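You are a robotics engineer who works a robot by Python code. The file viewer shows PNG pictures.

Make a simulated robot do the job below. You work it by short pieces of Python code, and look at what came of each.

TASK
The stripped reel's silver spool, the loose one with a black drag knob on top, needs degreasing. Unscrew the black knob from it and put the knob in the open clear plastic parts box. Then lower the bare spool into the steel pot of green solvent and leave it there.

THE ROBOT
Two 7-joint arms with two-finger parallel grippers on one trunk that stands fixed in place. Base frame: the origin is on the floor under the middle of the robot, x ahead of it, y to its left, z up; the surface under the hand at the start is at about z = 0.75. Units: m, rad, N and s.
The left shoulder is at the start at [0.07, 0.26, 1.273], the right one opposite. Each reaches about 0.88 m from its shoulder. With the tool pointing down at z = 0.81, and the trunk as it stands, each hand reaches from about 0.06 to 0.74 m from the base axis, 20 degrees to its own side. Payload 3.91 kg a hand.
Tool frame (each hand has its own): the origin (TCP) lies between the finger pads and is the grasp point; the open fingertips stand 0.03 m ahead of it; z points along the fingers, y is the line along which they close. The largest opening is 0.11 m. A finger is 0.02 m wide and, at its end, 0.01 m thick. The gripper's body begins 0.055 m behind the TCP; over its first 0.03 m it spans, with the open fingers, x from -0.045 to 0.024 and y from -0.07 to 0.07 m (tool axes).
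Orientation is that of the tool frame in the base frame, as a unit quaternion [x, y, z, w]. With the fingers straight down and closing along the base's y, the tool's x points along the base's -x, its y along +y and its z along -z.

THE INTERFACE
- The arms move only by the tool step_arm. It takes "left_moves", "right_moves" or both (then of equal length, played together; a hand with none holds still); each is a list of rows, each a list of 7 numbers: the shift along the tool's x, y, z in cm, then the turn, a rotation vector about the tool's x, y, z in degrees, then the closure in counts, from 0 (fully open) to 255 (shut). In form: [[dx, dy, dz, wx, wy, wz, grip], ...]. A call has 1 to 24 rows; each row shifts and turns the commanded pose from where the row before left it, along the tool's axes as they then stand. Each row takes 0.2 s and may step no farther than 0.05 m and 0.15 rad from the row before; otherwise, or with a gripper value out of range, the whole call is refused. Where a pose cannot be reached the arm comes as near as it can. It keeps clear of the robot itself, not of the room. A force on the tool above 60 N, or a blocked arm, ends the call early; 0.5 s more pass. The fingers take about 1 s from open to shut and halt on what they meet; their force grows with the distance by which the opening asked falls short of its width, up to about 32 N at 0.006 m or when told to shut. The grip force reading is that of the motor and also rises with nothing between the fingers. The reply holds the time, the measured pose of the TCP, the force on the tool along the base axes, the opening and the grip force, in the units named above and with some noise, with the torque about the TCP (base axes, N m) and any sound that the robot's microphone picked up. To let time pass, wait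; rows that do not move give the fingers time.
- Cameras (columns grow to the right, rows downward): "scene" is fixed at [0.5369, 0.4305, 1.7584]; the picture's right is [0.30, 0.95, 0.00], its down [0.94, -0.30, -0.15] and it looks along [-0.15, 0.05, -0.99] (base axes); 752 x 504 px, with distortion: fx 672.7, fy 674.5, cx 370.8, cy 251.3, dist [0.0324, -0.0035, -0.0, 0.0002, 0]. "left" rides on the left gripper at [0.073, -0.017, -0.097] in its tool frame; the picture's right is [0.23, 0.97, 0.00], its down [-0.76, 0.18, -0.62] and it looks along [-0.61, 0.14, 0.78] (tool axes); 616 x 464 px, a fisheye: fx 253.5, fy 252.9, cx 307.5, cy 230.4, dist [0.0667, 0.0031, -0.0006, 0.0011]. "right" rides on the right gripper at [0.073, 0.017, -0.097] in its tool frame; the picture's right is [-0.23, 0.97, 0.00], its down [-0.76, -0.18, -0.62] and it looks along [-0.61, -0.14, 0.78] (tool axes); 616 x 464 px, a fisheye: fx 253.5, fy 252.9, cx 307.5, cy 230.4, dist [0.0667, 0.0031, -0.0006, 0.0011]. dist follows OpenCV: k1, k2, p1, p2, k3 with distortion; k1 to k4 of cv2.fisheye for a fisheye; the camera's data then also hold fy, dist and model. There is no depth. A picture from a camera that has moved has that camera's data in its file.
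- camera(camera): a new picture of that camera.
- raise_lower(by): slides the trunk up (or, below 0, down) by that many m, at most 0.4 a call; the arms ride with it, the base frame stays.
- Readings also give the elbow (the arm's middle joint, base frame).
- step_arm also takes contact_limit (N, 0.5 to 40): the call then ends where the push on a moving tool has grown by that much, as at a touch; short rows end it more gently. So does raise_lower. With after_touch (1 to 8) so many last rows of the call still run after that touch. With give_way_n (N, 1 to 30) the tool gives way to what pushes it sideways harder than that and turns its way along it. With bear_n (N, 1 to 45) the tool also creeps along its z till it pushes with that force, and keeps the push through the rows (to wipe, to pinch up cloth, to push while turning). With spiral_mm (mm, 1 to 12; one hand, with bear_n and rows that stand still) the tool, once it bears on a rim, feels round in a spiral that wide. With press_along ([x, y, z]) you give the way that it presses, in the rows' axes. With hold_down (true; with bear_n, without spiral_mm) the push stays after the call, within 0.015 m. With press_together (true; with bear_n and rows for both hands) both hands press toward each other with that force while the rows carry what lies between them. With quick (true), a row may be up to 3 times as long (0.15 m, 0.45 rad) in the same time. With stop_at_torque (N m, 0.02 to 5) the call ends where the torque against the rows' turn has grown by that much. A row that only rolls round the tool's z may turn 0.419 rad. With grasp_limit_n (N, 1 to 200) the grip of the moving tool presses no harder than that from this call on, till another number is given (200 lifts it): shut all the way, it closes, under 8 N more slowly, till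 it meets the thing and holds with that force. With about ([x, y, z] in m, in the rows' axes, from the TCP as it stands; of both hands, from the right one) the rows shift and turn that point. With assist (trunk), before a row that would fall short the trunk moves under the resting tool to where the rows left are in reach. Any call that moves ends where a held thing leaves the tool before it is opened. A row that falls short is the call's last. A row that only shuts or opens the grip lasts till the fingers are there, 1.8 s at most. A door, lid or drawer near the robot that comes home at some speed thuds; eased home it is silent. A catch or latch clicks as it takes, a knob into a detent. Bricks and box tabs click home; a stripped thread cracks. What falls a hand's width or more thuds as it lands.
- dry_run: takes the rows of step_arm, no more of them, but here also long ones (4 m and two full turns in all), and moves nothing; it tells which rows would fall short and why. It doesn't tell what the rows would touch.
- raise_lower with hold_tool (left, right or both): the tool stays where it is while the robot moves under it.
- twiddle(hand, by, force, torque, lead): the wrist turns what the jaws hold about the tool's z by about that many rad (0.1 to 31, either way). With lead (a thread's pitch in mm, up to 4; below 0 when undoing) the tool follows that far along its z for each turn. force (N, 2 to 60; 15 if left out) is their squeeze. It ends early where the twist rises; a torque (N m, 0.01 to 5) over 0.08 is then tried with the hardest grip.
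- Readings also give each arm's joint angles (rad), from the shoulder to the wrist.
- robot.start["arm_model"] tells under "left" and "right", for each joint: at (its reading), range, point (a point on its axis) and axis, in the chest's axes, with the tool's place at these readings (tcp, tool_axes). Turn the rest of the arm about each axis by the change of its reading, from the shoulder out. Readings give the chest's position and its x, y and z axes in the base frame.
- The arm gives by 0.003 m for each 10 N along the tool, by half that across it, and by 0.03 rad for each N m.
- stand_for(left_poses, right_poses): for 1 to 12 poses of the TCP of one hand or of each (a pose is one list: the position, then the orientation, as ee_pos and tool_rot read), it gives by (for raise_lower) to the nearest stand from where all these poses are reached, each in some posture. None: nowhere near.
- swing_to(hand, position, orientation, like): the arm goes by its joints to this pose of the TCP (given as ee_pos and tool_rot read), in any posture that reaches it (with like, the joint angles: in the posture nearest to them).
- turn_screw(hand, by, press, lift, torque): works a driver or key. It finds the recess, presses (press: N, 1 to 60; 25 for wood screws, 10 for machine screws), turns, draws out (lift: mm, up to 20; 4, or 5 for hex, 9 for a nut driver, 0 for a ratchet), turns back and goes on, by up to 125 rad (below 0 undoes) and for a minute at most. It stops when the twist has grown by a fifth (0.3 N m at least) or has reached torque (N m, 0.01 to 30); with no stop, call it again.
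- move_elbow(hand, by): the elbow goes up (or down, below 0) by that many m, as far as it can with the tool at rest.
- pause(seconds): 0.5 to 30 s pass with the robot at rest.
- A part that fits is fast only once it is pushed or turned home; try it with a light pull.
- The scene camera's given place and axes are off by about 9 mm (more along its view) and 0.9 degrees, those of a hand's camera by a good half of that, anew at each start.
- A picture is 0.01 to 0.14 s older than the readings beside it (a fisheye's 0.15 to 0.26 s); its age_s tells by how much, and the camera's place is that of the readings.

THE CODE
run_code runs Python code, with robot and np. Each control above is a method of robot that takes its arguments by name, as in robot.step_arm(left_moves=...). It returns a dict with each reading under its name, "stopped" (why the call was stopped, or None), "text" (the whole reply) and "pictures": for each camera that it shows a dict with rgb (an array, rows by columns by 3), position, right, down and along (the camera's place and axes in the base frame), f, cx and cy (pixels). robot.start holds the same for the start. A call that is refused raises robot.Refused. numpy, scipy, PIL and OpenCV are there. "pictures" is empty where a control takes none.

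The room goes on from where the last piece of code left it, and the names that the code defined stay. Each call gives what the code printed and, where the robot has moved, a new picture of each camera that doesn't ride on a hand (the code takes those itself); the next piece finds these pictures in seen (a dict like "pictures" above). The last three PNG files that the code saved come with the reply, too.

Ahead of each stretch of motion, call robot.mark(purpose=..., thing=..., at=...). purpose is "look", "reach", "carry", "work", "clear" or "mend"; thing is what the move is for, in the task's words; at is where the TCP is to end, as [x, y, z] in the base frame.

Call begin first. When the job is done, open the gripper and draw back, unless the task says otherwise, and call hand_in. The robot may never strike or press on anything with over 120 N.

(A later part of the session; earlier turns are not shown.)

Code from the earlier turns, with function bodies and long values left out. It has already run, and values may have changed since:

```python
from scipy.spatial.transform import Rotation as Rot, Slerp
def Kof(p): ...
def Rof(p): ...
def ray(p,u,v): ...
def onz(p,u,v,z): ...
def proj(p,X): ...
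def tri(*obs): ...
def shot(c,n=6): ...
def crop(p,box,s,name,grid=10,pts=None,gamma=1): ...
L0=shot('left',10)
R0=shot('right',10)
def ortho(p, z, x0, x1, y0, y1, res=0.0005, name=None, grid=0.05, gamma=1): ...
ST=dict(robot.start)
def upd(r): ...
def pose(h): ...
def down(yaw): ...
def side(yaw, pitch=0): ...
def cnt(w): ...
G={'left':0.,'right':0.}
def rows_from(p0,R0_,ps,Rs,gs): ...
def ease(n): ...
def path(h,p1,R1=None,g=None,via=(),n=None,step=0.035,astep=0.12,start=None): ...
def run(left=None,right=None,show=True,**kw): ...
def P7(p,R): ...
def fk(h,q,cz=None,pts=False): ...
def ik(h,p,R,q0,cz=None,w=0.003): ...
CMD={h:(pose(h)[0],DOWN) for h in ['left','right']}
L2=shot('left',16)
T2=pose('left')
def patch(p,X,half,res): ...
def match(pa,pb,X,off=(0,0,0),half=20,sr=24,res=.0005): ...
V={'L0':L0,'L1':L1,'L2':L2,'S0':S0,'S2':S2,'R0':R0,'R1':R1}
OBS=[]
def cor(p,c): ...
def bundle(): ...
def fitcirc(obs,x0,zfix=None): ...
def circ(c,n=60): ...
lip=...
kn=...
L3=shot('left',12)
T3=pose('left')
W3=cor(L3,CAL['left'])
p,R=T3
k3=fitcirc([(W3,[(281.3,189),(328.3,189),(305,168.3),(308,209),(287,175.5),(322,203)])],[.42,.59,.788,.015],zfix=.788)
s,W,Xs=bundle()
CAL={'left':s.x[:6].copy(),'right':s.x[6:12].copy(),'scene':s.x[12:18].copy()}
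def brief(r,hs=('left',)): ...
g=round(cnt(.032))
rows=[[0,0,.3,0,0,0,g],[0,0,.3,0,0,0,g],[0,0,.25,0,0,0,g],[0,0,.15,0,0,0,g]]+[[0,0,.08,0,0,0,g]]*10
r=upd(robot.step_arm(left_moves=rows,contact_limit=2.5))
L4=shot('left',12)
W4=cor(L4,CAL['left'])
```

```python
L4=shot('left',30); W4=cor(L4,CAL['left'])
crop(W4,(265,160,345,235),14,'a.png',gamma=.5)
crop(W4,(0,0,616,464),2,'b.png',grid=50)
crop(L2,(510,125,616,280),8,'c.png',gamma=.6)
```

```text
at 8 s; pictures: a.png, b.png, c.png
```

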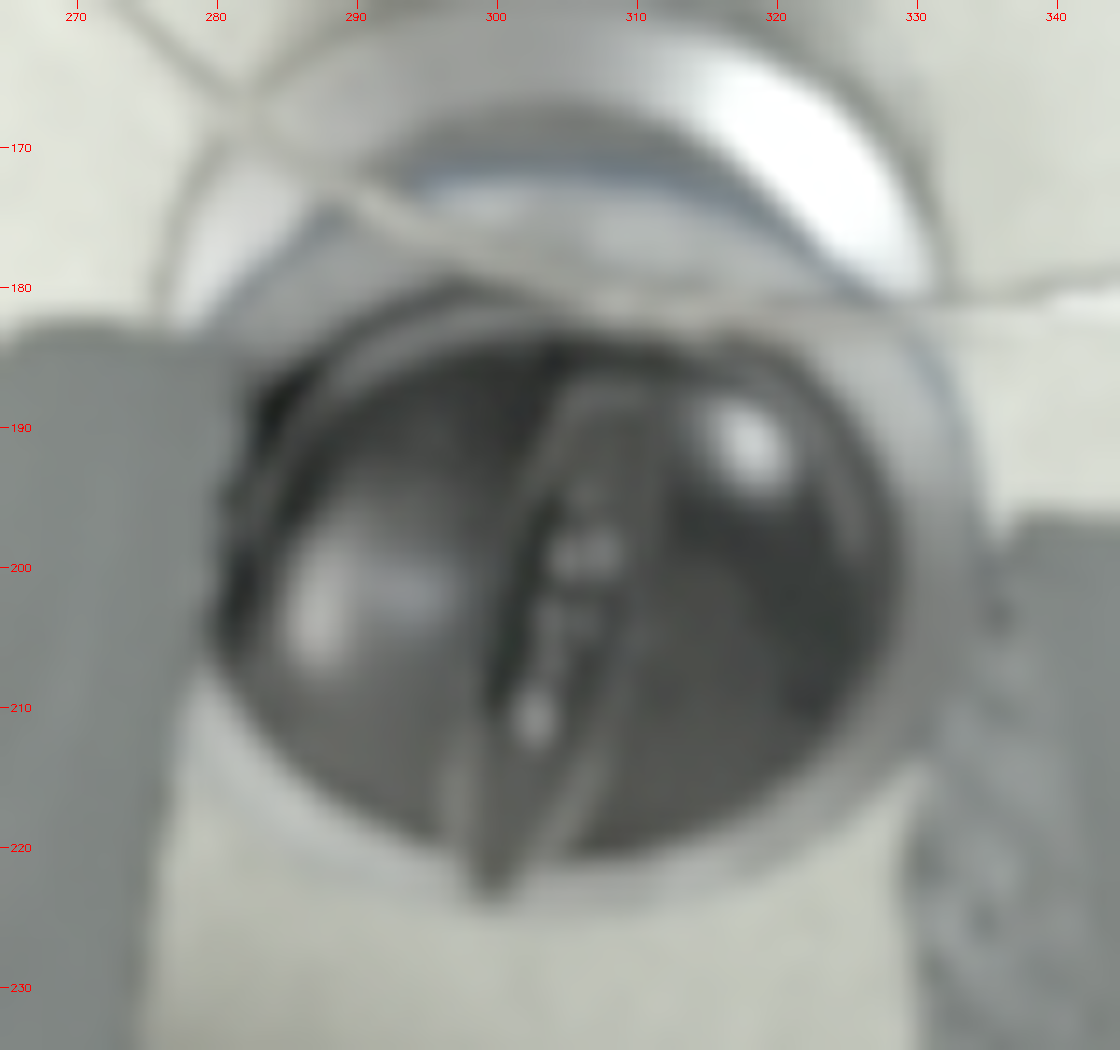

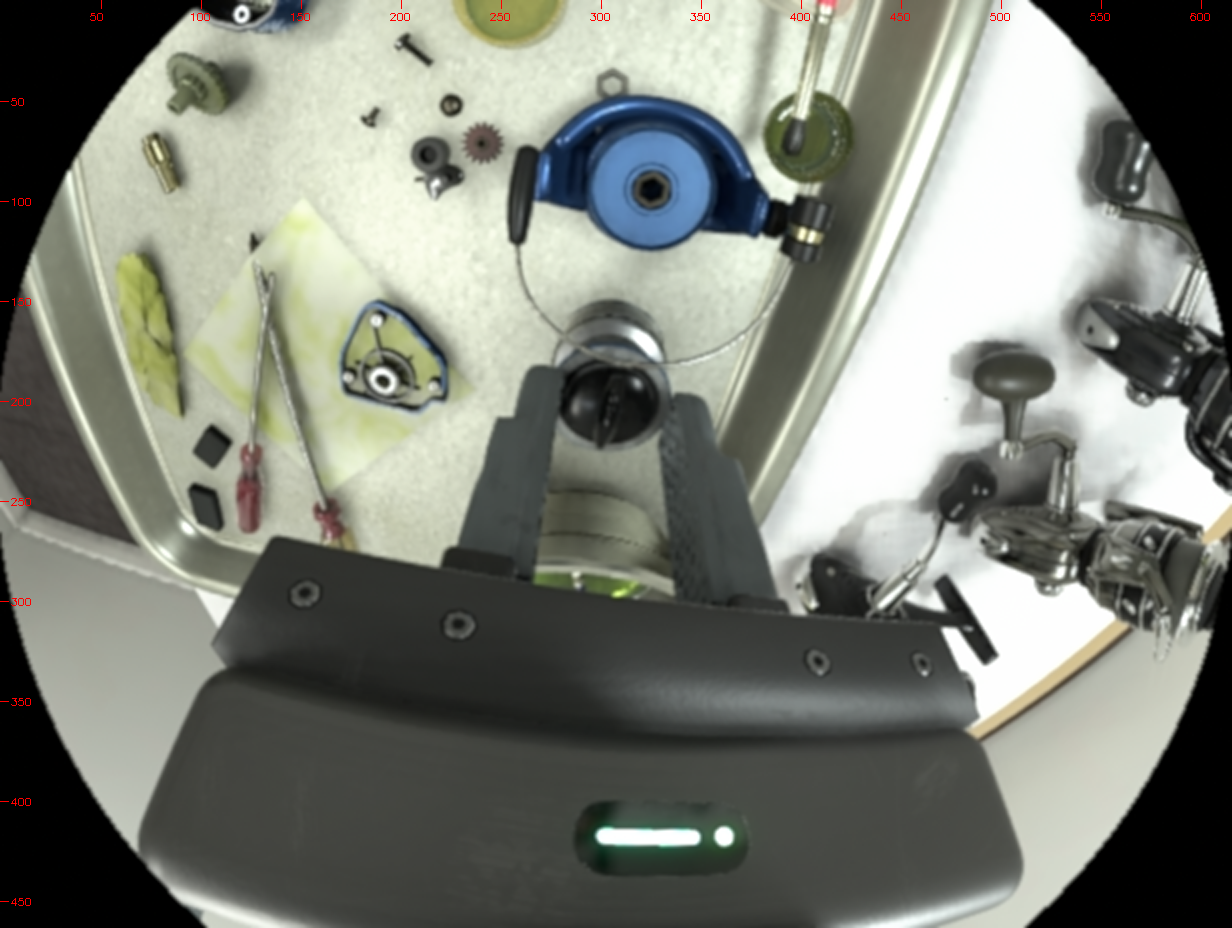

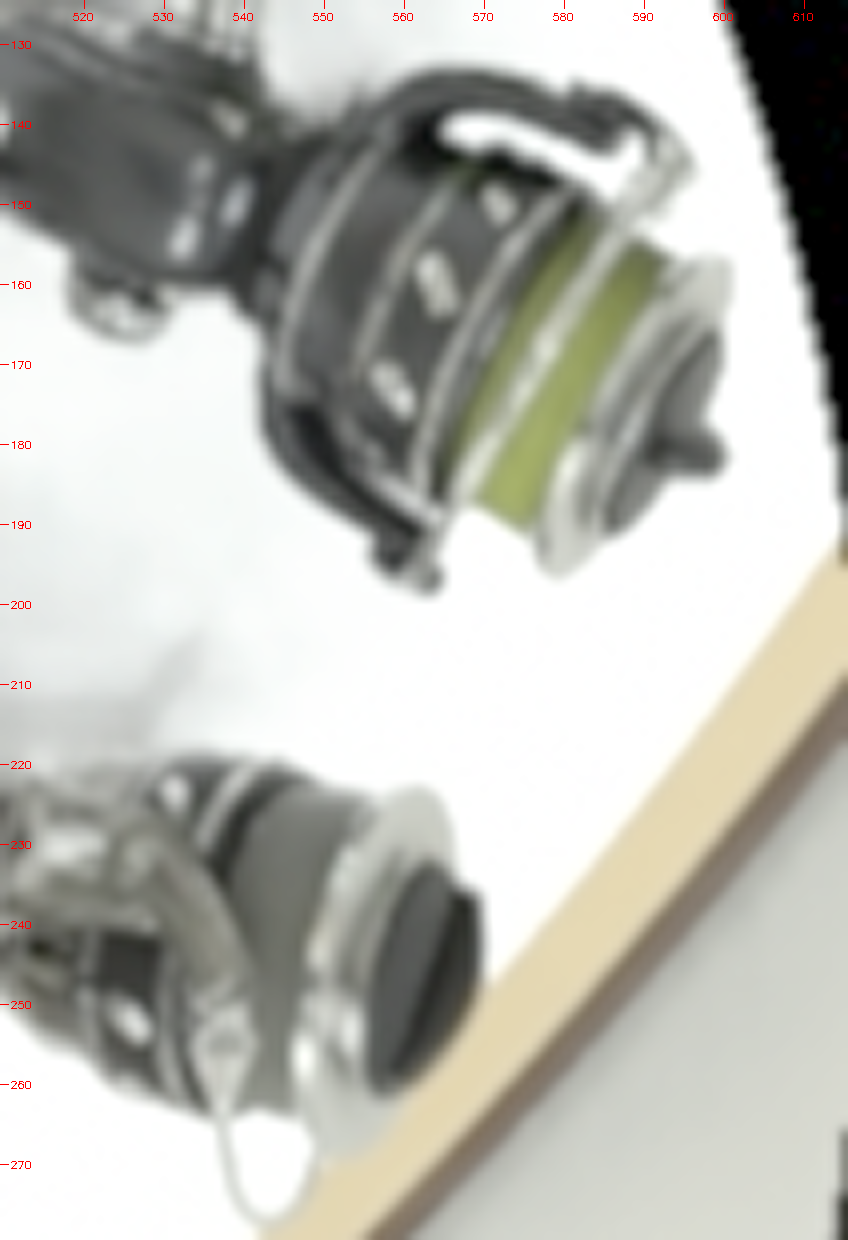

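```python
def toolcam(h,p):  # the same picture with the camera given in its hand's tool frame
    q=dict(p); sg=1 if h=='left' else -1
    p0=robot.start; c={'left':L0,'right':R0}[h]; R=Rot.from_quat(p0[h+'_tool_rot'])
    q['position']=np.array([.073,-.017*sg,-.0967])
    for k in ('right','down','along'): q[k]=R.inv().apply(c[k])
    return cor(q,CAL[h])
C4=toolcam('left',L4)
a=onz(C4,307.7,188.5,.026);b=onz(C4,299.7,223,.026);print(a,b,(a+b)/2,np.degrees(np.arctan2(a[1]-b[1],a[0]-b[0])))
print([onz(C4,u,v,.03) for u,v in [(281,184),(336.5,196.5),(328.7,221)]],onz(C4,304,201.1,.032))
g1=round(cnt(.032));g2=round(cnt(.011))
r=upd(robot.step_arm(left_moves=[[0,-.05,-.2,0,0,0,g1],[0,-.03,-.15,0,0,0,g1],[0,0,0,0,0,0,g2]])); brief(r)
G['left']=g2
L5=shot('left',12)
crop(L5,(265,160,345,235),14,'a.png',gamma=.5)
```

```text
[ 0.0116 -0.0011  0.026 ] [-0.0132 -0.0006  0.026 ] [-0.0008 -0.0009  0.026 ] -1.306373242936778
[array([ 0.009 , -0.0163,  0.03  ]), array([0.008 , 0.0172, 0.03  ]), array([-0.0105,  0.0176,  0.03  ])] [-0.0007 -0.0006  0.032 ]
stopped: None
time: 9.4
left_ee_pos: [0.4179, 0.5909, 0.8257]
left_tool_rot: [0.382, 0.924, 0.002, 0.001]
left_force: [-0.6, -1.2, 2.1]
left_wrist_torque: [0.01, -0.01, 0.0]
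left_opening: 0.0107
left_grasp_force: 0.1
left_joint angles: [-0.796, 2.059, 0.176, 1.698, -0.86, 0.251, 1.251]
left joints allow a turn about the tool's z of: [4.538, -1.745]
at 9 s; pictures: scene, a.png
```

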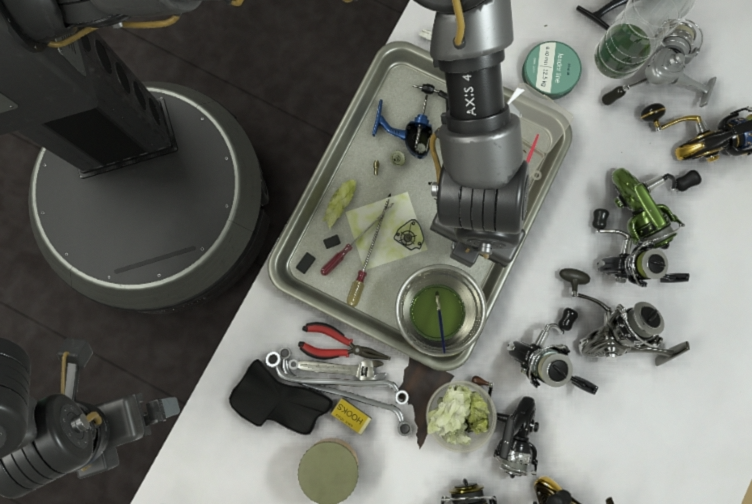

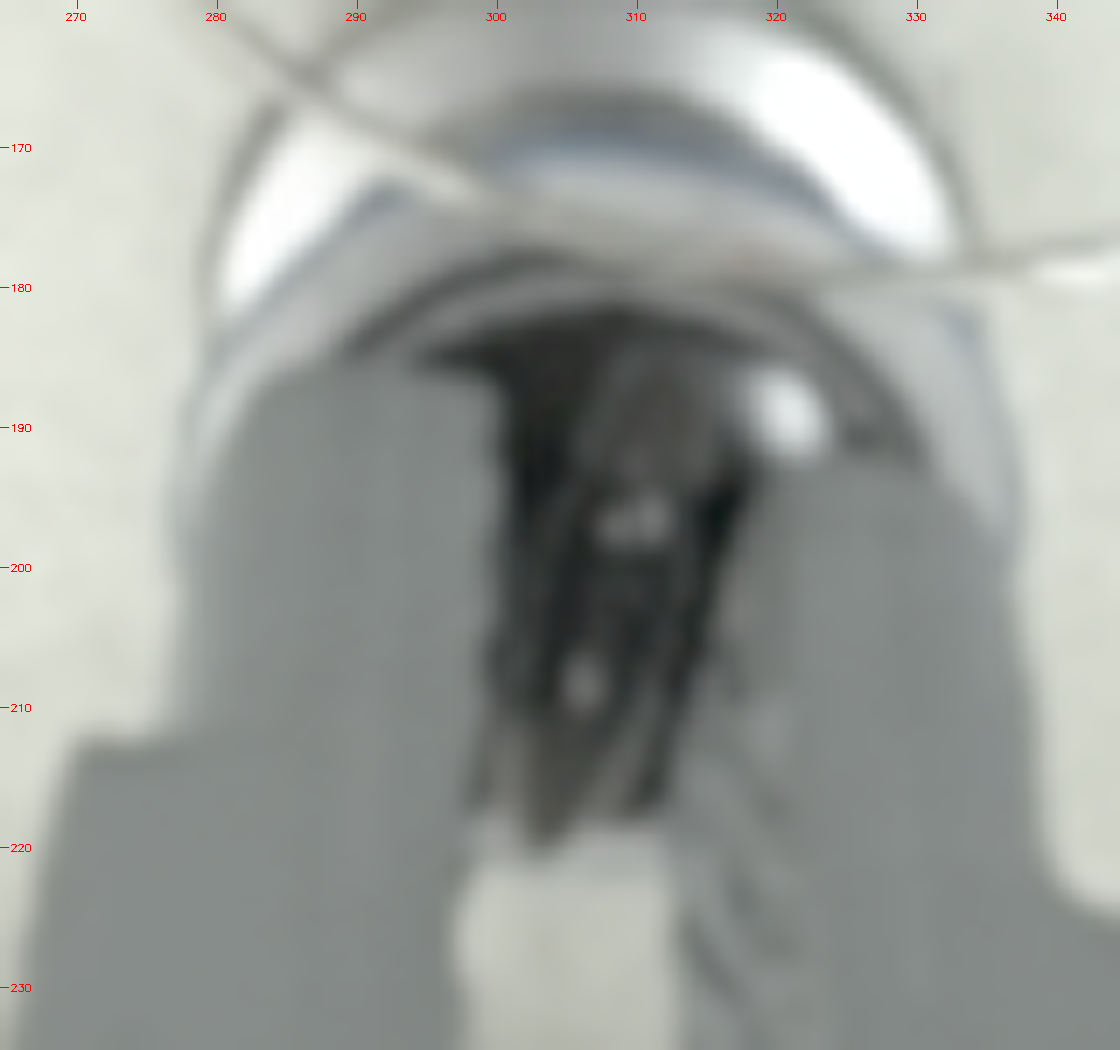

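```python
r=upd(robot.step_arm(left_moves=[[0,0,.05,0,0,0,g2]]*10,contact_limit=2.5)); brief(r)
L6=shot('left',12)
crop(L6,(265,160,345,235),14,'a.png',gamma=.5)
```

```text
stopped: stopped in row 3 (left hand): the force on the tool changed by as much as was asked; the commanded pose now lies on the row's line, as far along as the tool got
time: 10.5
left_ee_pos: [0.4181, 0.5911, 0.8257]
left_tool_rot: [0.382, 0.924, 0.002, 0.001]
left_force: [0.1, 0.0, 1.3]
left_wrist_torque: [-0.01, 0.02, 0.0]
left_opening: 0.0107
left_grasp_force: 0.0
left_joint angles: [-0.794, 2.059, 0.176, 1.698, -0.86, 0.251, 1.251]
left joints allow a turn about the tool's z of: [4.538, -1.745]
stopped in row 3 (left hand): the force on the tool changed by as much as was asked; the commanded pose now lies on the row's line, as far along as the tool got
at 10 s; pictures: scene, a.png
```

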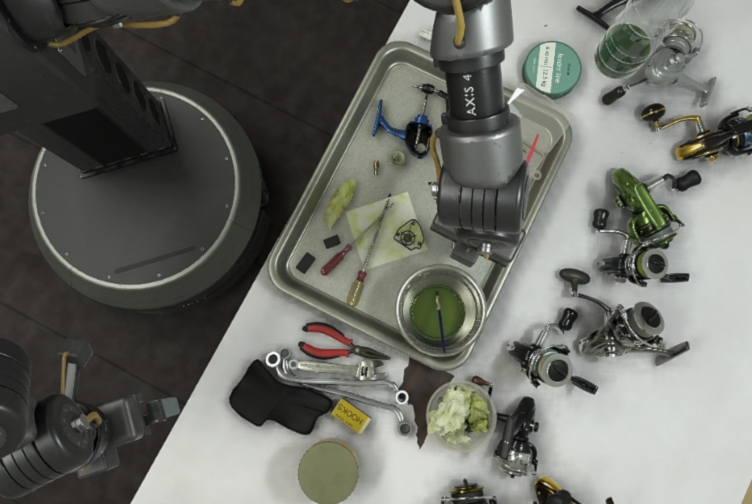

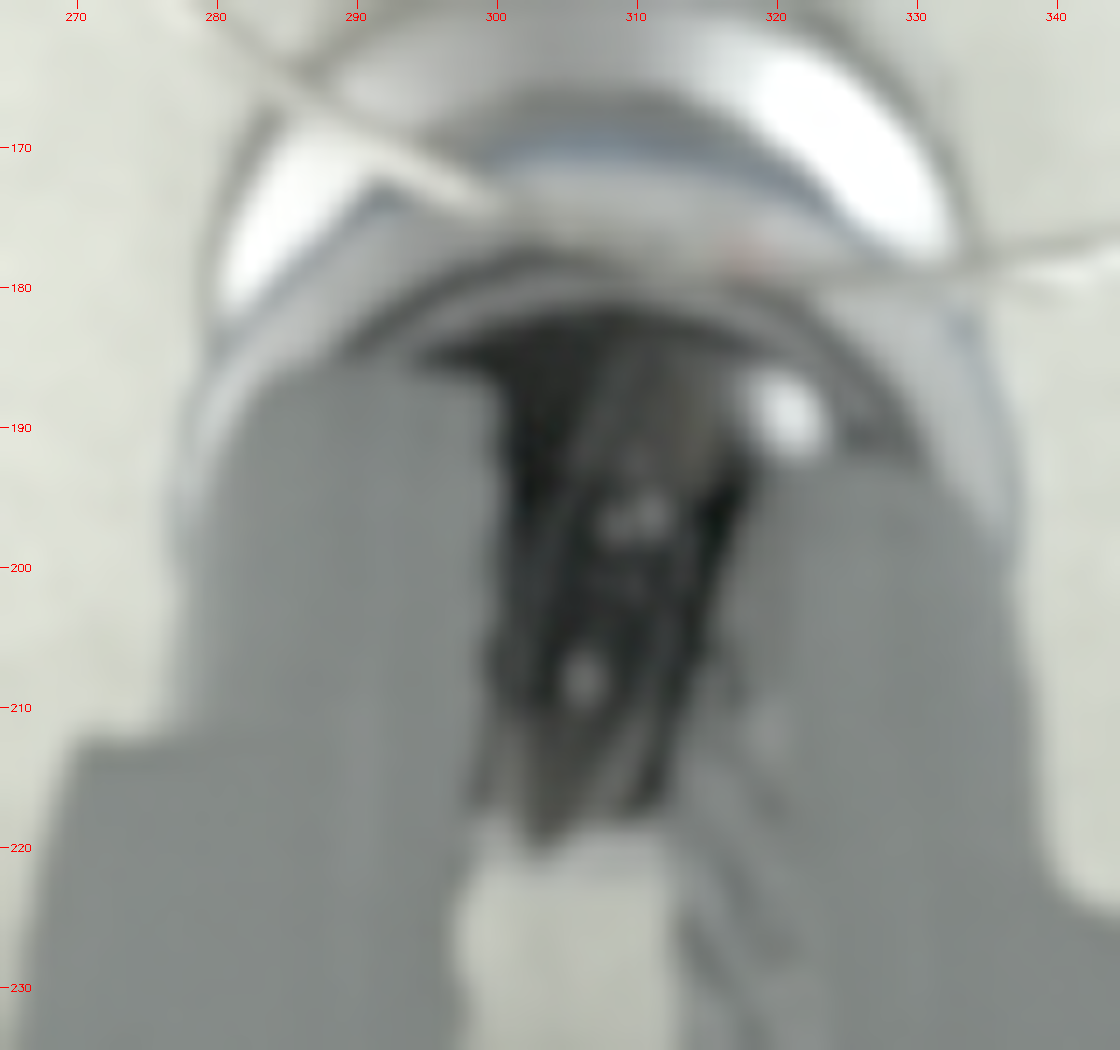

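```python
r=upd(robot.step_arm(left_moves=[[0,0,0,0,0,0,255]]*3)); brief(r); G['left']=255
L7=shot('left',12); TG=pose('left')
crop(L7,(265,160,345,235),14,'a.png',gamma=.5)
```

```text
stopped: None
time: 11.4
left_ee_pos: [0.4179, 0.5905, 0.8259]
left_tool_rot: [0.382, 0.924, 0.002, 0.001]
left_force: [0.2, 1.2, 1.9]
left_mean force: [0.3, 0.3, 1.56]
left_wrist_torque: [0.05, 0.0, 0.02]
left_opening: 0.0047
left_grasp_force: 31.8
left_joint angles: [-0.792, 2.059, 0.176, 1.702, -0.862, 0.25, 1.253]
left joints allow a turn about the tool's z of: [4.538, -1.745]
at 11 s; pictures: scene, a.png
```

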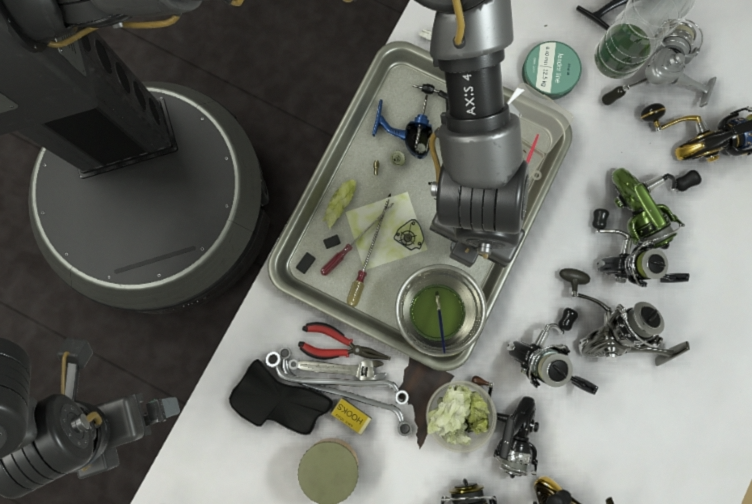

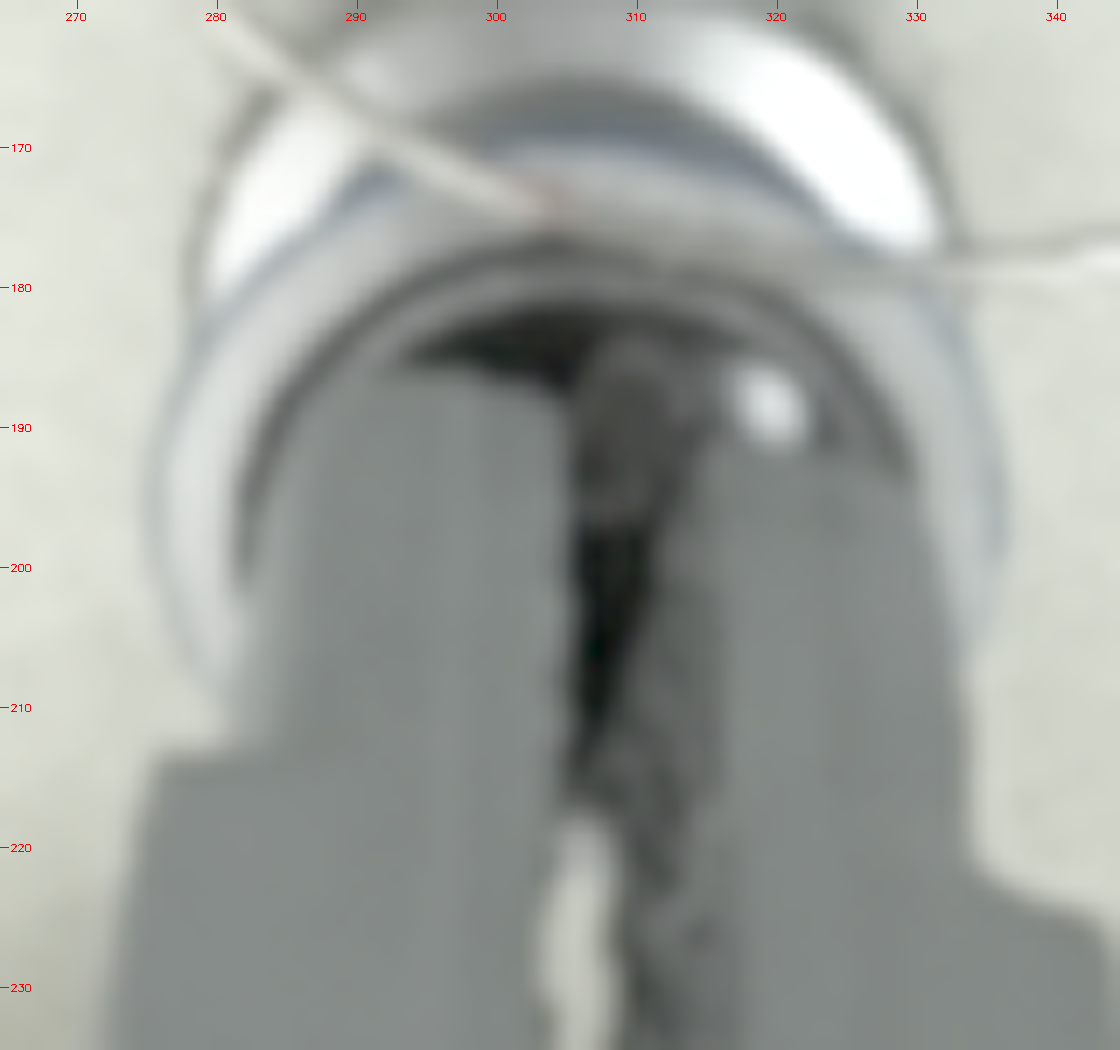

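```python
HL=np.array([.42,.30,.975])
robot.mark(purpose='carry',thing='silver spool, by its knob, to the right hand',at=HL.tolist())
rows=[[0,0,-.2,0,0,0,255],[-.2,0,-.2,0,0,0,255],[-.3,0,-.3,0,0,0,255],[-.2,0,-.7,0,0,0,255],[-.1,0,-1.2,0,0,0,255],[0,-.2,-1.6,0,0,0,255],[0,-.5,-1.8,0,0,0,255],[0,-.7,-1.6,0,0,0,255],[0,-.6,-1.0,0,0,0,255]]
r=upd(robot.step_arm(left_moves=rows)); brief(r)
L8=shot('left',12); T8=pose('left')
crop(L8,(265,160,345,235),14,'a.png',gamma=.5)
crop(L8,(0,0,616,464),2,'b.png',grid=50)
```

```text
stopped: stopped in row 9 (left hand): the held thing left the tool; the commanded pose is now the measured one
time: 13.7
left_ee_pos: [0.4117, 0.574, 0.9069]
left_tool_rot: [0.382, 0.924, 0.002, 0.001]
left_force: [-0.2, -0.1, -0.3]
left_wrist_torque: [0.01, 0.03, 0.02]
left_opening: 0.0
left_grasp_force: 25.4
left_joint angles: [-0.518, 2.087, 0.131, 1.808, -1.033, 0.328, 1.286]
left joints allow a turn about the tool's z of: [4.538, -1.745]
stopped in row 9 (left hand): the held thing left the tool; the commanded pose is now the measured one
at 14 s; pictures: scene, a.png, b.png
```

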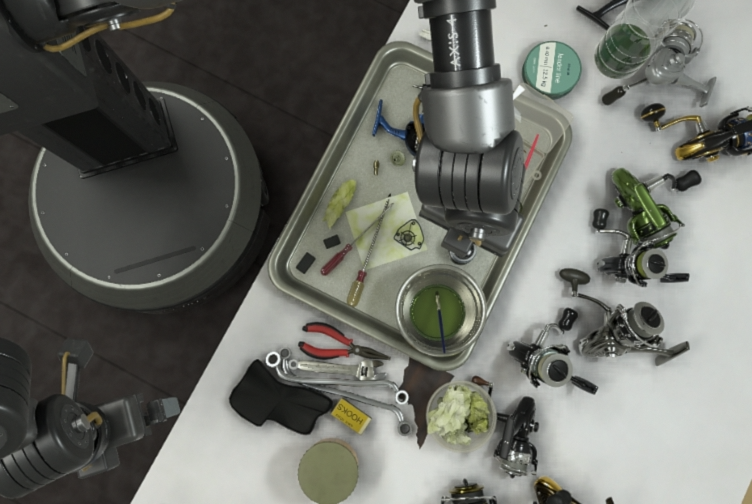

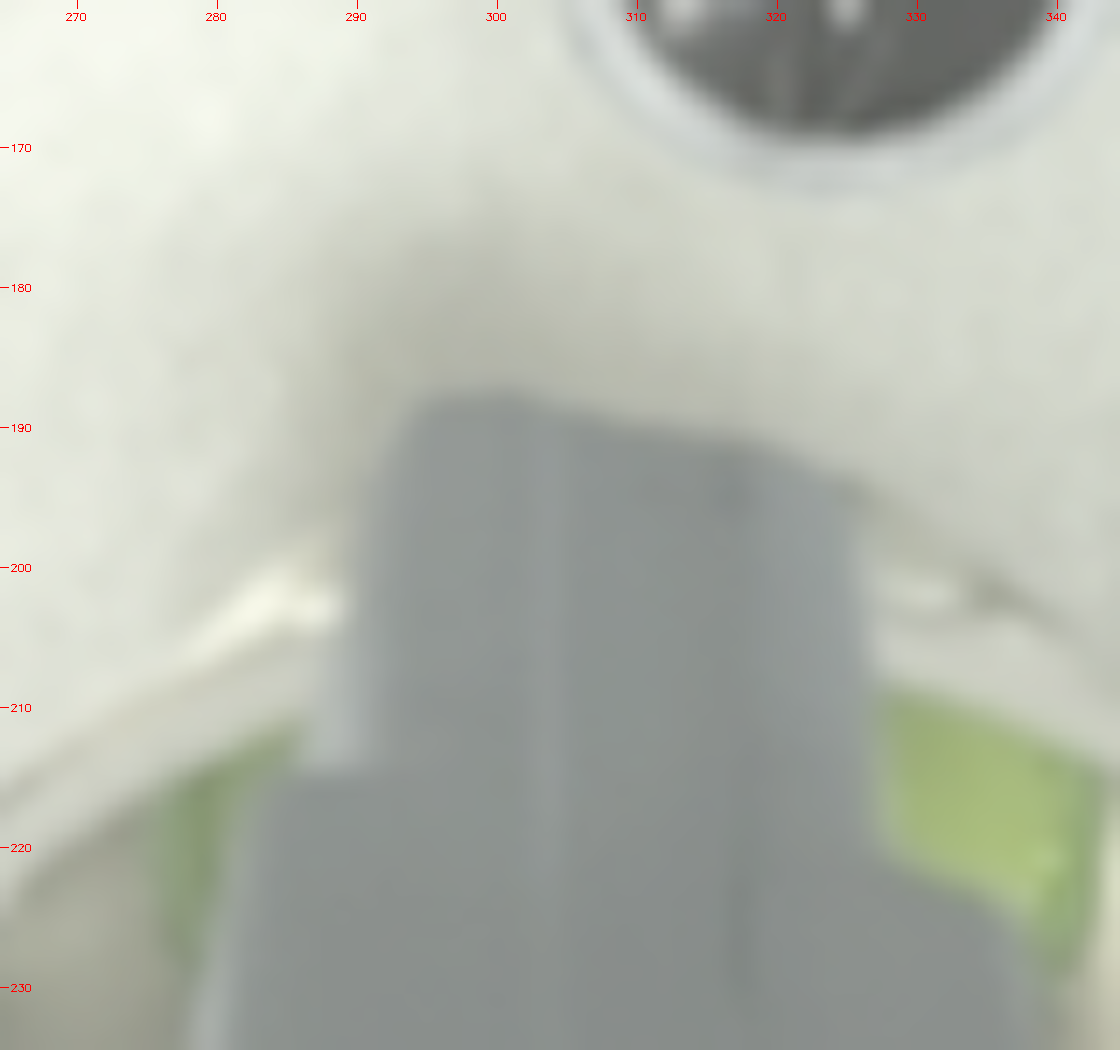

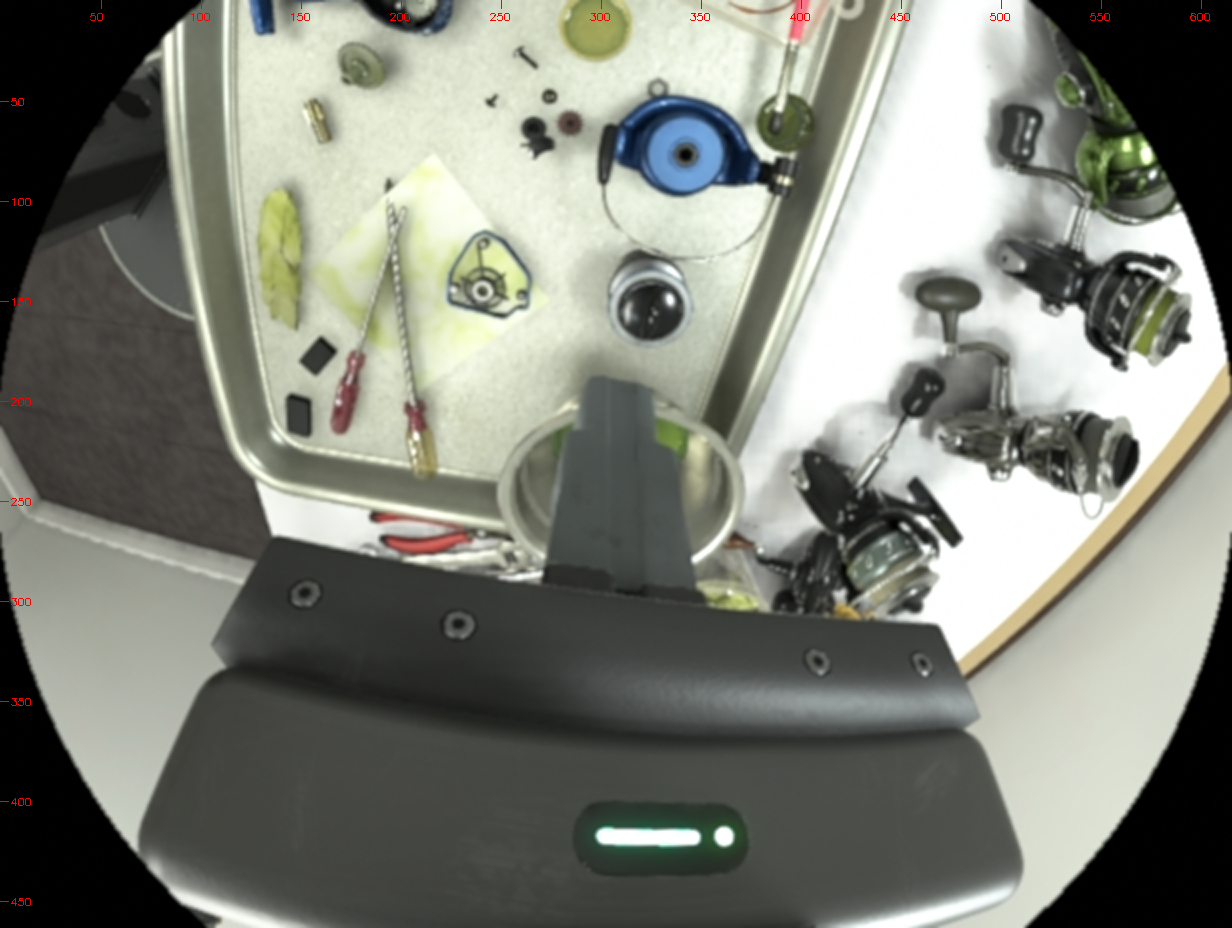

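```python
W8=cor(L8,CAL['left'])
V['L8']=L8;V['L4']=L4;V['L6']=L6
for k in ('L8','L4','L6'):
  Wk=cor(V[k],CAL['left'])
  for o,X in zip(OBS,Xs):
    if 'L2' in o:
        uv,sc=match(W['L2'],Wk,onz(W['L2'],*o['L2'],X[2]))
        if sc>.85: o[k]=uv
s,W,Xs=bundle(); print(s.cost,s.x[:18+6*len(V)].reshape(-1,6)); print(Xs[:13,2])
print('L4->L6',W['L6']['position']-W['L4']['position'])
crop(L8,(290,110,370,185),14,'a.png',gamma=.5)
for cz in (1.123,1.05,1.0,.95):
  for H in ([.42,.30,.88],[.41,.35,.87],[.40,.38,.86],[.39,.41,.86],[.48,.33,.88]):
    out=[]
    for yw in (75,90,105):
        q,e=ik('right',np.array(H),side(yw),np.array([ 0.93,-0.06,-1.57,1.71,0.23,-0.48,-2.3]),cz); out.append((yw,round(e,3),q[1].round(2),fk('right',q,cz,True)[2][3].round(2)))
    ql,el=ik('left',np.array(H)+[0,0,.065],down(-90),np.array(ST['left_joint angles']),cz)
    print(cz,H,[(a,float(b),float(c),d.tolist()) for a,b,c,d in out],ql.round(2),round(el,3))
```

```text
98.26826352833255 [[ 0.0014 -0.0029 -0.0053 -0.0036 -0.0043  0.0052]
 [ 0.0082  0.0023  0.0045  0.002   0.0003 -0.004 ]
 [-0.0053 -0.0004  0.0024 -0.0014 -0.0147  0.0018]
 [ 0.0002  0.0001 -0.0001 -0.0009  0.0005  0.0011]
 [-0.0002 -0.0002 -0.0001  0.0011 -0.0012  0.001 ]
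 [-0.0008  0.0007 -0.0002 -0.0019 -0.0003 -0.0048]
 [-0.     -0.      0.     -0.     -0.      0.    ]
 [-0.     -0.     -0.      0.     -0.     -0.    ]
 [ 0.     -0.0001 -0.0001  0.0002  0.0001  0.0003]
 [ 0.0001  0.0001  0.0002 -0.0001 -0.0001 -0.0006]
 [ 0.001   0.001  -0.0011 -0.001  -0.0002  0.0009]
 [-0.0002 -0.0002  0.0005  0.0001  0.0001 -0.0003]
 [-0.0004 -0.0005  0.0002  0.0013 -0.0006  0.0007]
 [ 0.0004 -0.0009  0.0009  0.001   0.0013  0.0018]]
[0.7552 0.7761 0.7542 0.7537 0.7541 0.7539 0.7545 0.7559 0.756  0.7554
 0.7564 0.7587 0.7553]
L4->L6 [-0.002  -0.0018  0.0053]
1.123 [0.42, 0.3, 0.88] [(75, 0.0, -0.1, [0.36, -0.19, 0.89]), (90, 0.0, -0.09, [0.38, -0.2, 0.92]), (105, 0.0, -0.14, [0.4, -0.18, 0.95])] [-0.73  2.54  0.61  2.26 -0.86  0.28  1.43] 0.0
1.123 [0.41, 0.35, 0.87] [(75, 0.0, -0.24, [0.34, -0.14, 0.89]), (90, 0.0, -0.23, [0.36, -0.14, 0.91]), (105, 0.0, -0.29, [0.38, -0.12, 0.95])] [-0.67  2.44  0.47  2.27 -0.85  0.25  1.28] 0.0
1.123 [0.4, 0.38, 0.86] [(75, 0.0, -0.32, [0.33, -0.11, 0.89]), (90, 0.0, -0.32, [0.35, -0.11, 0.91]), (105, 0.012, -0.37, [0.36, -0.09, 0.94])] [-0.65  2.36  0.4   2.27 -0.88  0.22  1.19] 0.0
1.123 [0.39, 0.41, 0.86] [(75, 0.038, -0.37, [0.31, -0.09, 0.88]), (90, 0.034, -0.37, [0.33, -0.09, 0.91]), (105, 0.084, -0.37, [0.35, -0.09, 0.94])] [-0.59  2.29  0.34  2.26 -0.92  0.23  1.1 ] 0.0
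1.123 [0.48, 0.33, 0.88] [(75, 0.0, -0.2, [0.37, -0.16, 0.91]), (90, 0.0, -0.21, [0.38, -0.15, 0.94]), (105, 0.0, -0.31, [0.38, -0.11, 0.97])] [-0.78  2.53  0.58  2.02 -0.89  0.37  1.22] 0.0
1.05 [0.42, 0.3, 0.88] [(75, 0.0, -0.1, [0.38, -0.19, 0.85]), (90, 0.0, -0.08, [0.4, -0.2, 0.88]), (105, 0.0, -0.11, [0.41, -0.19, 0.91])] [-0.55  2.54  0.64  2.23 -0.92  0.5   1.4 ] 0.0
1.05 [0.41, 0.35, 0.87] [(75, 0.0, -0.23, [0.37, -0.14, 0.84]), (90, 0.0, -0.21, [0.39, -0.15, 0.88]), (105, 0.0, -0.25, [0.4, -0.14, 0.91])] [-0.48  2.46  0.49  2.24 -0.92  0.47  1.26] 0.0
1.05 [0.4, 0.38, 0.86] [(75, 0.0, -0.32, [0.35, -0.11, 0.84]), (90, 0.0, -0.3, [0.37, -0.12, 0.87]), (105, 0.0, -0.34, [0.38, -0.1, 0.9])] [-0.45  2.39  0.42  2.25 -0.96  0.43  1.18] 0.0
1.05 [0.39, 0.41, 0.86] [(75, 0.032, -0.37, [0.34, -0.09, 0.85]), (90, 0.014, -0.37, [0.36, -0.09, 0.88]), (105, 0.054, -0.37, [0.38, -0.09, 0.9])] [-0.39  2.32  0.35  2.24 -1.    0.43  1.08] 0.0
1.05 [0.48, 0.33, 0.88] [(75, 0.0, -0.18, [0.39, -0.16, 0.87]), (90, 0.0, -0.18, [0.4, -0.16, 0.9]), (105, 0.0, -0.26, [0.41, -0.13, 0.93])] [-0.65  2.54  0.63  1.98 -1.01  0.54  1.17] 0.0
1.0 [0.42, 0.3, 0.88] [(75, 0.0, -0.11, [0.4, -0.19, 0.83]), (90, 0.0, -0.08, [0.42, -0.2, 0.86]), (105, 0.0, -0.1, [0.42, -0.19, 0.89])] [-0.46  2.54  0.69  2.17 -1.01  0.64  1.35] 0.0
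1.0 [0.41, 0.35, 0.87] [(75, 0.0, -0.24, [0.38, -0.14, 0.82]), (90, 0.0, -0.21, [0.4, -0.15, 0.85]), (105, 0.0, -0.24, [0.41, -0.14, 0.88])] [-0.37  2.48  0.5   2.18 -0.97  0.61  1.22] 0.0
1.0 [0.4, 0.38, 0.86] [(75, 0.0, -0.32, [0.37, -0.11, 0.82]), (90, 0.0, -0.3, [0.39, -0.12, 0.85]), (105, 0.0, -0.33, [0.4, -0.11, 0.88])] [-0.34  2.42  0.44  2.2  -1.01  0.58  1.14] 0.0
1.0 [0.39, 0.41, 0.86] [(75, 0.036, -0.37, [0.37, -0.09, 0.84]), (90, 0.01, -0.37, [0.38, -0.09, 0.86]), (105, 0.042, -0.37, [0.39, -0.09, 0.89])] [-0.28  2.36  0.37  2.19 -1.06  0.58  1.04] 0.0
1.0 [0.48, 0.33, 0.88] [(75, 0.0, -0.18, [0.4, -0.16, 0.85]), (90, 0.0, -0.18, [0.42, -0.16, 0.88]), (105, 0.0, -0.24, [0.42, -0.14, 0.91])] [-0.59  2.54  0.71  1.91 -1.13  0.65  1.1 ] 0.0
0.95 [0.42, 0.3, 0.88] [(75, 0.0, -0.12, [0.41, -0.18, 0.81]), (90, 0.0, -0.09, [0.43, -0.2, 0.84]), (105, 0.0, -0.1, [0.43, -0.19, 0.86])] [-0.41  2.54  0.77  2.08 -1.14  0.77  1.26] 0.0
0.95 [0.41, 0.35, 0.87] [(75, 0.0, -0.26, [0.39, -0.13, 0.8]), (90, 0.0, -0.22, [0.41, -0.15, 0.83]), (105, 0.0, -0.24, [0.42, -0.14, 0.86])] [-0.29  2.52  0.51  2.1  -1.03  0.76  1.15] 0.0
0.95 [0.4, 0.38, 0.86] [(75, 0.0, -0.34, [0.38, -0.11, 0.79]), (90, 0.0, -0.3, [0.4, -0.12, 0.83]), (105, 0.0, -0.33, [0.41, -0.11, 0.86])] [-0.25  2.46  0.45  2.12 -1.07  0.72  1.07] 0.0
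0.95 [0.39, 0.41, 0.86] [(75, 0.043, -0.37, [0.39, -0.09, 0.84]), (90, 0.01, -0.37, [0.4, -0.09, 0.86]), (105, 0.036, -0.37, [0.4, -0.09, 0.87])] [-0.2   2.42  0.38  2.11 -1.12  0.72  0.97] 0.0
0.95 [0.48, 0.33, 0.88] [(75, 0.0, -0.19, [0.41, -0.16, 0.83]), (90, 0.0, -0.18, [0.42, -0.16, 0.85]), (105, 0.0, -0.23, [0.43, -0.15, 0.88])] [-0.57  2.54  0.83  1.81 -1.34  0.73  0.98] 0.0
at 14 s; pictures: a.png
```

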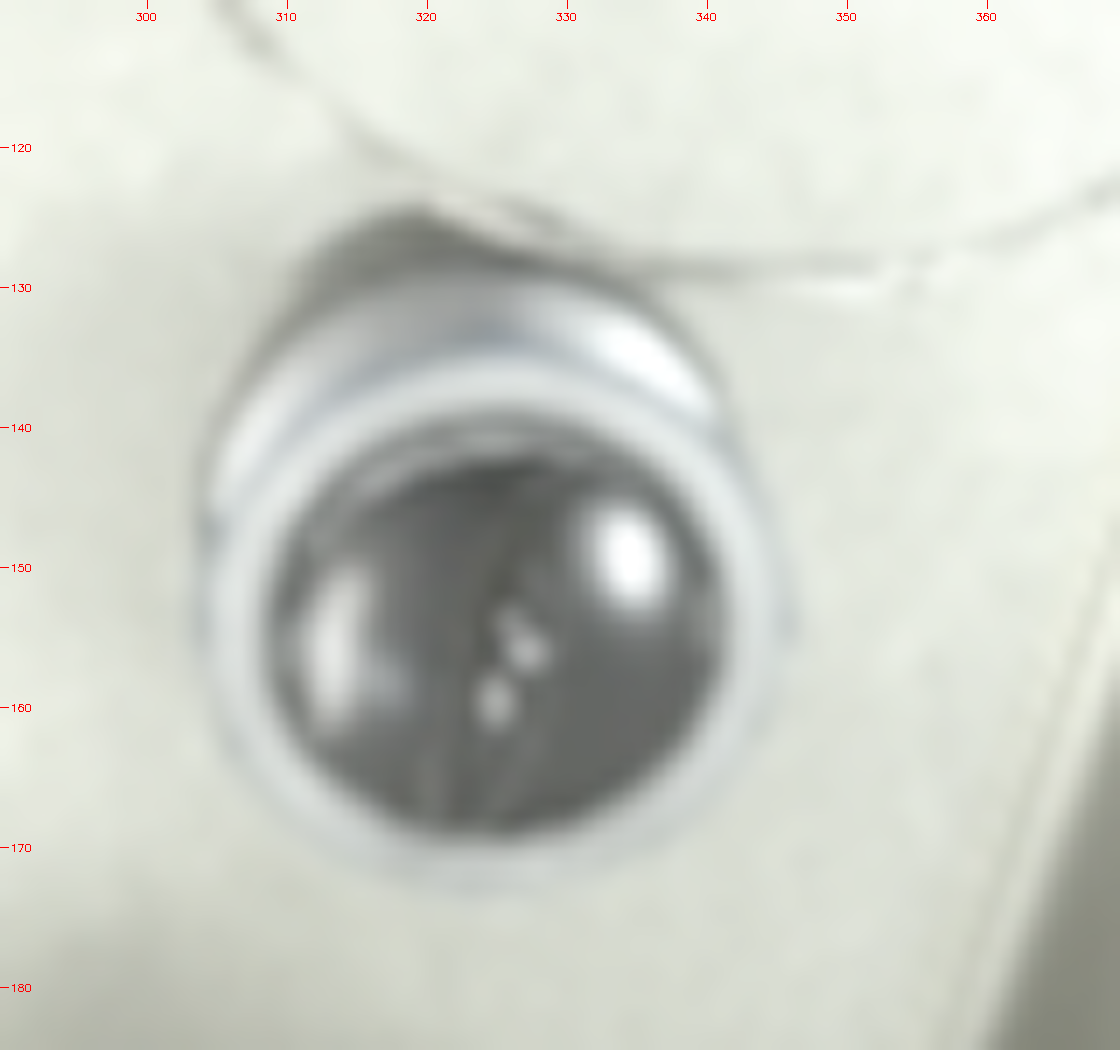

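```python
CAL={'left':s.x[:6].copy(),'right':s.x[6:12].copy(),'scene':s.x[12:18].copy()}
k8=fitcirc([(W['L8'],[(308.2,155),(342,153),(325,138.6),(324,169.7)])],[.42,.59,.79,.015],zfix=.7905);print(k8)
c=k8[0]
robot.mark(purpose='mend',thing='silver spool: grip it by its lip after the knob slipped',at=[float(c[0]),float(c[1]),.81])
CMD['left']=pose('left')
x=path('left',[c[0],c[1],.835],down(-45),cnt(.052),via=[[c[0],c[1],.88]],n=7)
r=run(left=x,show=False); brief(r)
L9=shot('left',12); T9=pose('left')
crop(L9,(235,130,375,260),8,'a.png',gamma=.7)
```

```text
(array([0.4243, 0.5866, 0.7905, 0.0152]), array([ 0.1,  0.1, -0.1, -0.1,  0. ]))
stopped: None
time: 15.5
left_ee_pos: [0.4236, 0.5864, 0.8342]
left_tool_rot: [0.382, 0.924, 0.001, 0.0]
left_force: [-0.4, 0.1, 0.7]
left_wrist_torque: [0.03, -0.01, 0.01]
left_opening: 0.0529
left_grasp_force: 0.1
left_joint angles: [-0.784, 2.077, 0.185, 1.702, -0.874, 0.269, 1.265]
left joints allow a turn about the tool's z of: [4.538, -1.745]
at 16 s; pictures: scene, a.png
```

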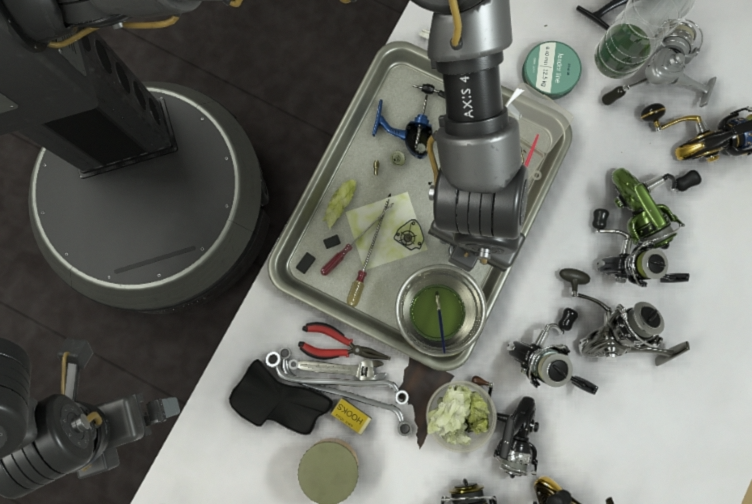

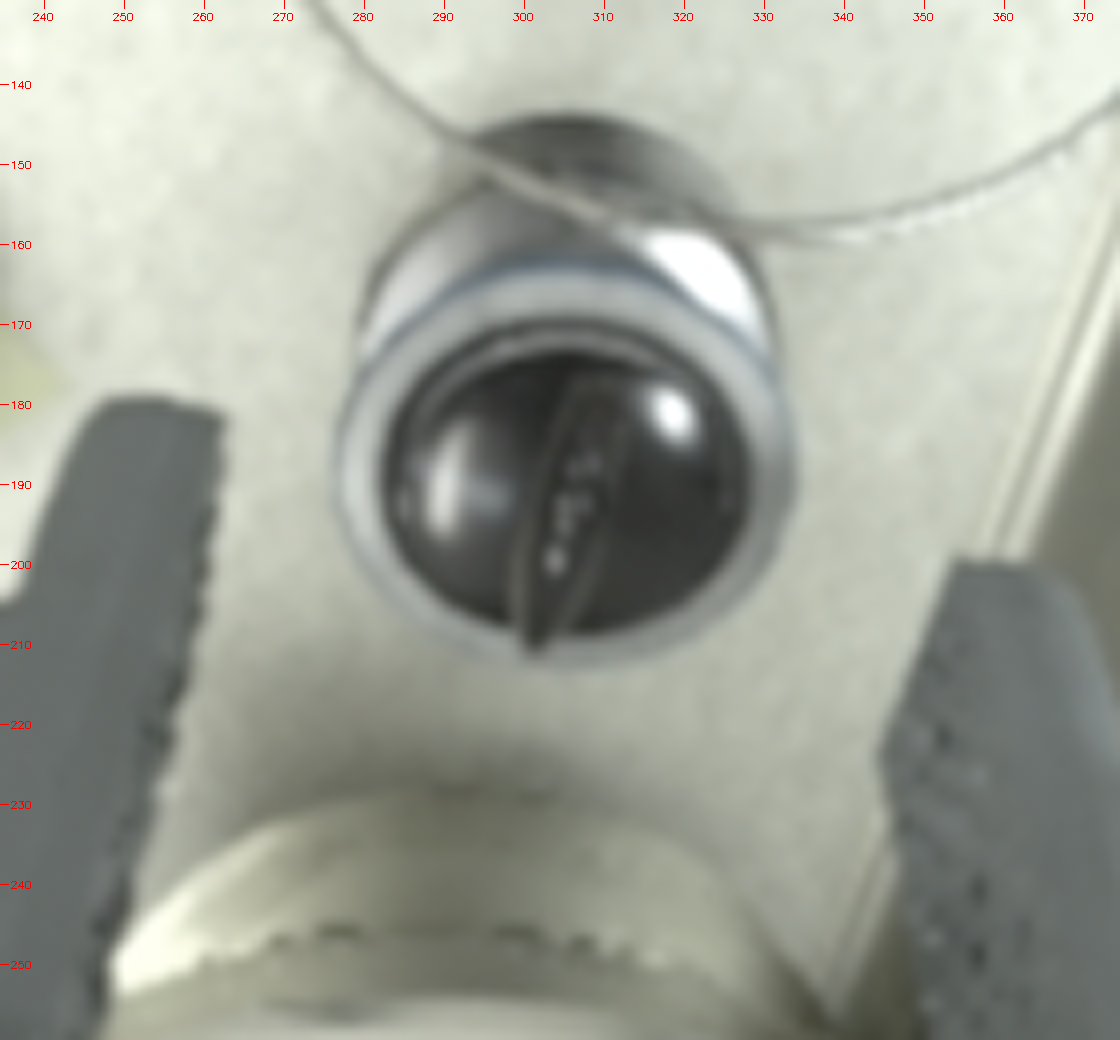

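```python
g=round(cnt(.052))
r=upd(robot.step_arm(left_moves=[[0,0,.6,0,0,0,g],[0,0,1.0,0,0,0,g],[0,0,.7,0,0,0,g],[0,0,.25,0,0,0,g],[0,0,0,0,0,0,255]],grasp_limit_n=20)); brief(r); G['left']=255
L10=shot('left',8); T10=pose('left')
crop(L10,(235,130,375,260),8,'a.png',gamma=.7)
if r['stopped'] is None and .033<r['left_opening']<.042:
    HL=np.array([.44,.345,.93])
    robot.mark(purpose='carry',thing='silver spool to the right hand',at=HL.tolist())
    r=upd(robot.step_arm(left_moves=[[0,0,-.3,0,0,0,255],[0,0,-.8,0,0,0,255],[0,-.1,-1.0,0,0,0,255],[0,-.1,-.6,0,0,0,255]])); brief(r)
    L11=shot('left',8)
    crop(L11,(235,130,375,260),8,'b.png',gamma=.7)
```

```text
stopped: None
time: 17.8
left_ee_pos: [0.4229, 0.5857, 0.8092]
left_tool_rot: [0.382, 0.924, -0.001, -0.001]
left_force: [-1.2, 0.1, 0.3]
left_wrist_torque: [-0.02, -0.01, 0.03]
left_opening: 0.0367
left_grasp_force: 18.1
left_joint angles: [-0.866, 2.073, 0.204, 1.684, -0.822, 0.244, 1.271]
left joints allow a turn about the tool's z of: [4.538, -1.745]
stopped: None
time: 19.1
left_ee_pos: [0.4221, 0.585, 0.8374]
left_tool_rot: [0.382, 0.924, 0.0, 0.0]
left_force: [-0.3, 0.4, -0.3]
left_wrist_torque: [0.01, -0.03, -0.02]
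left_opening: 0.0367
left_grasp_force: 17.9
left_joint angles: [-0.771, 2.077, 0.183, 1.71, -0.881, 0.269, 1.269]
left joints allow a turn about the tool's z of: [4.538, -1.745]
at 19 s; pictures: scene, a.png, b.png
```

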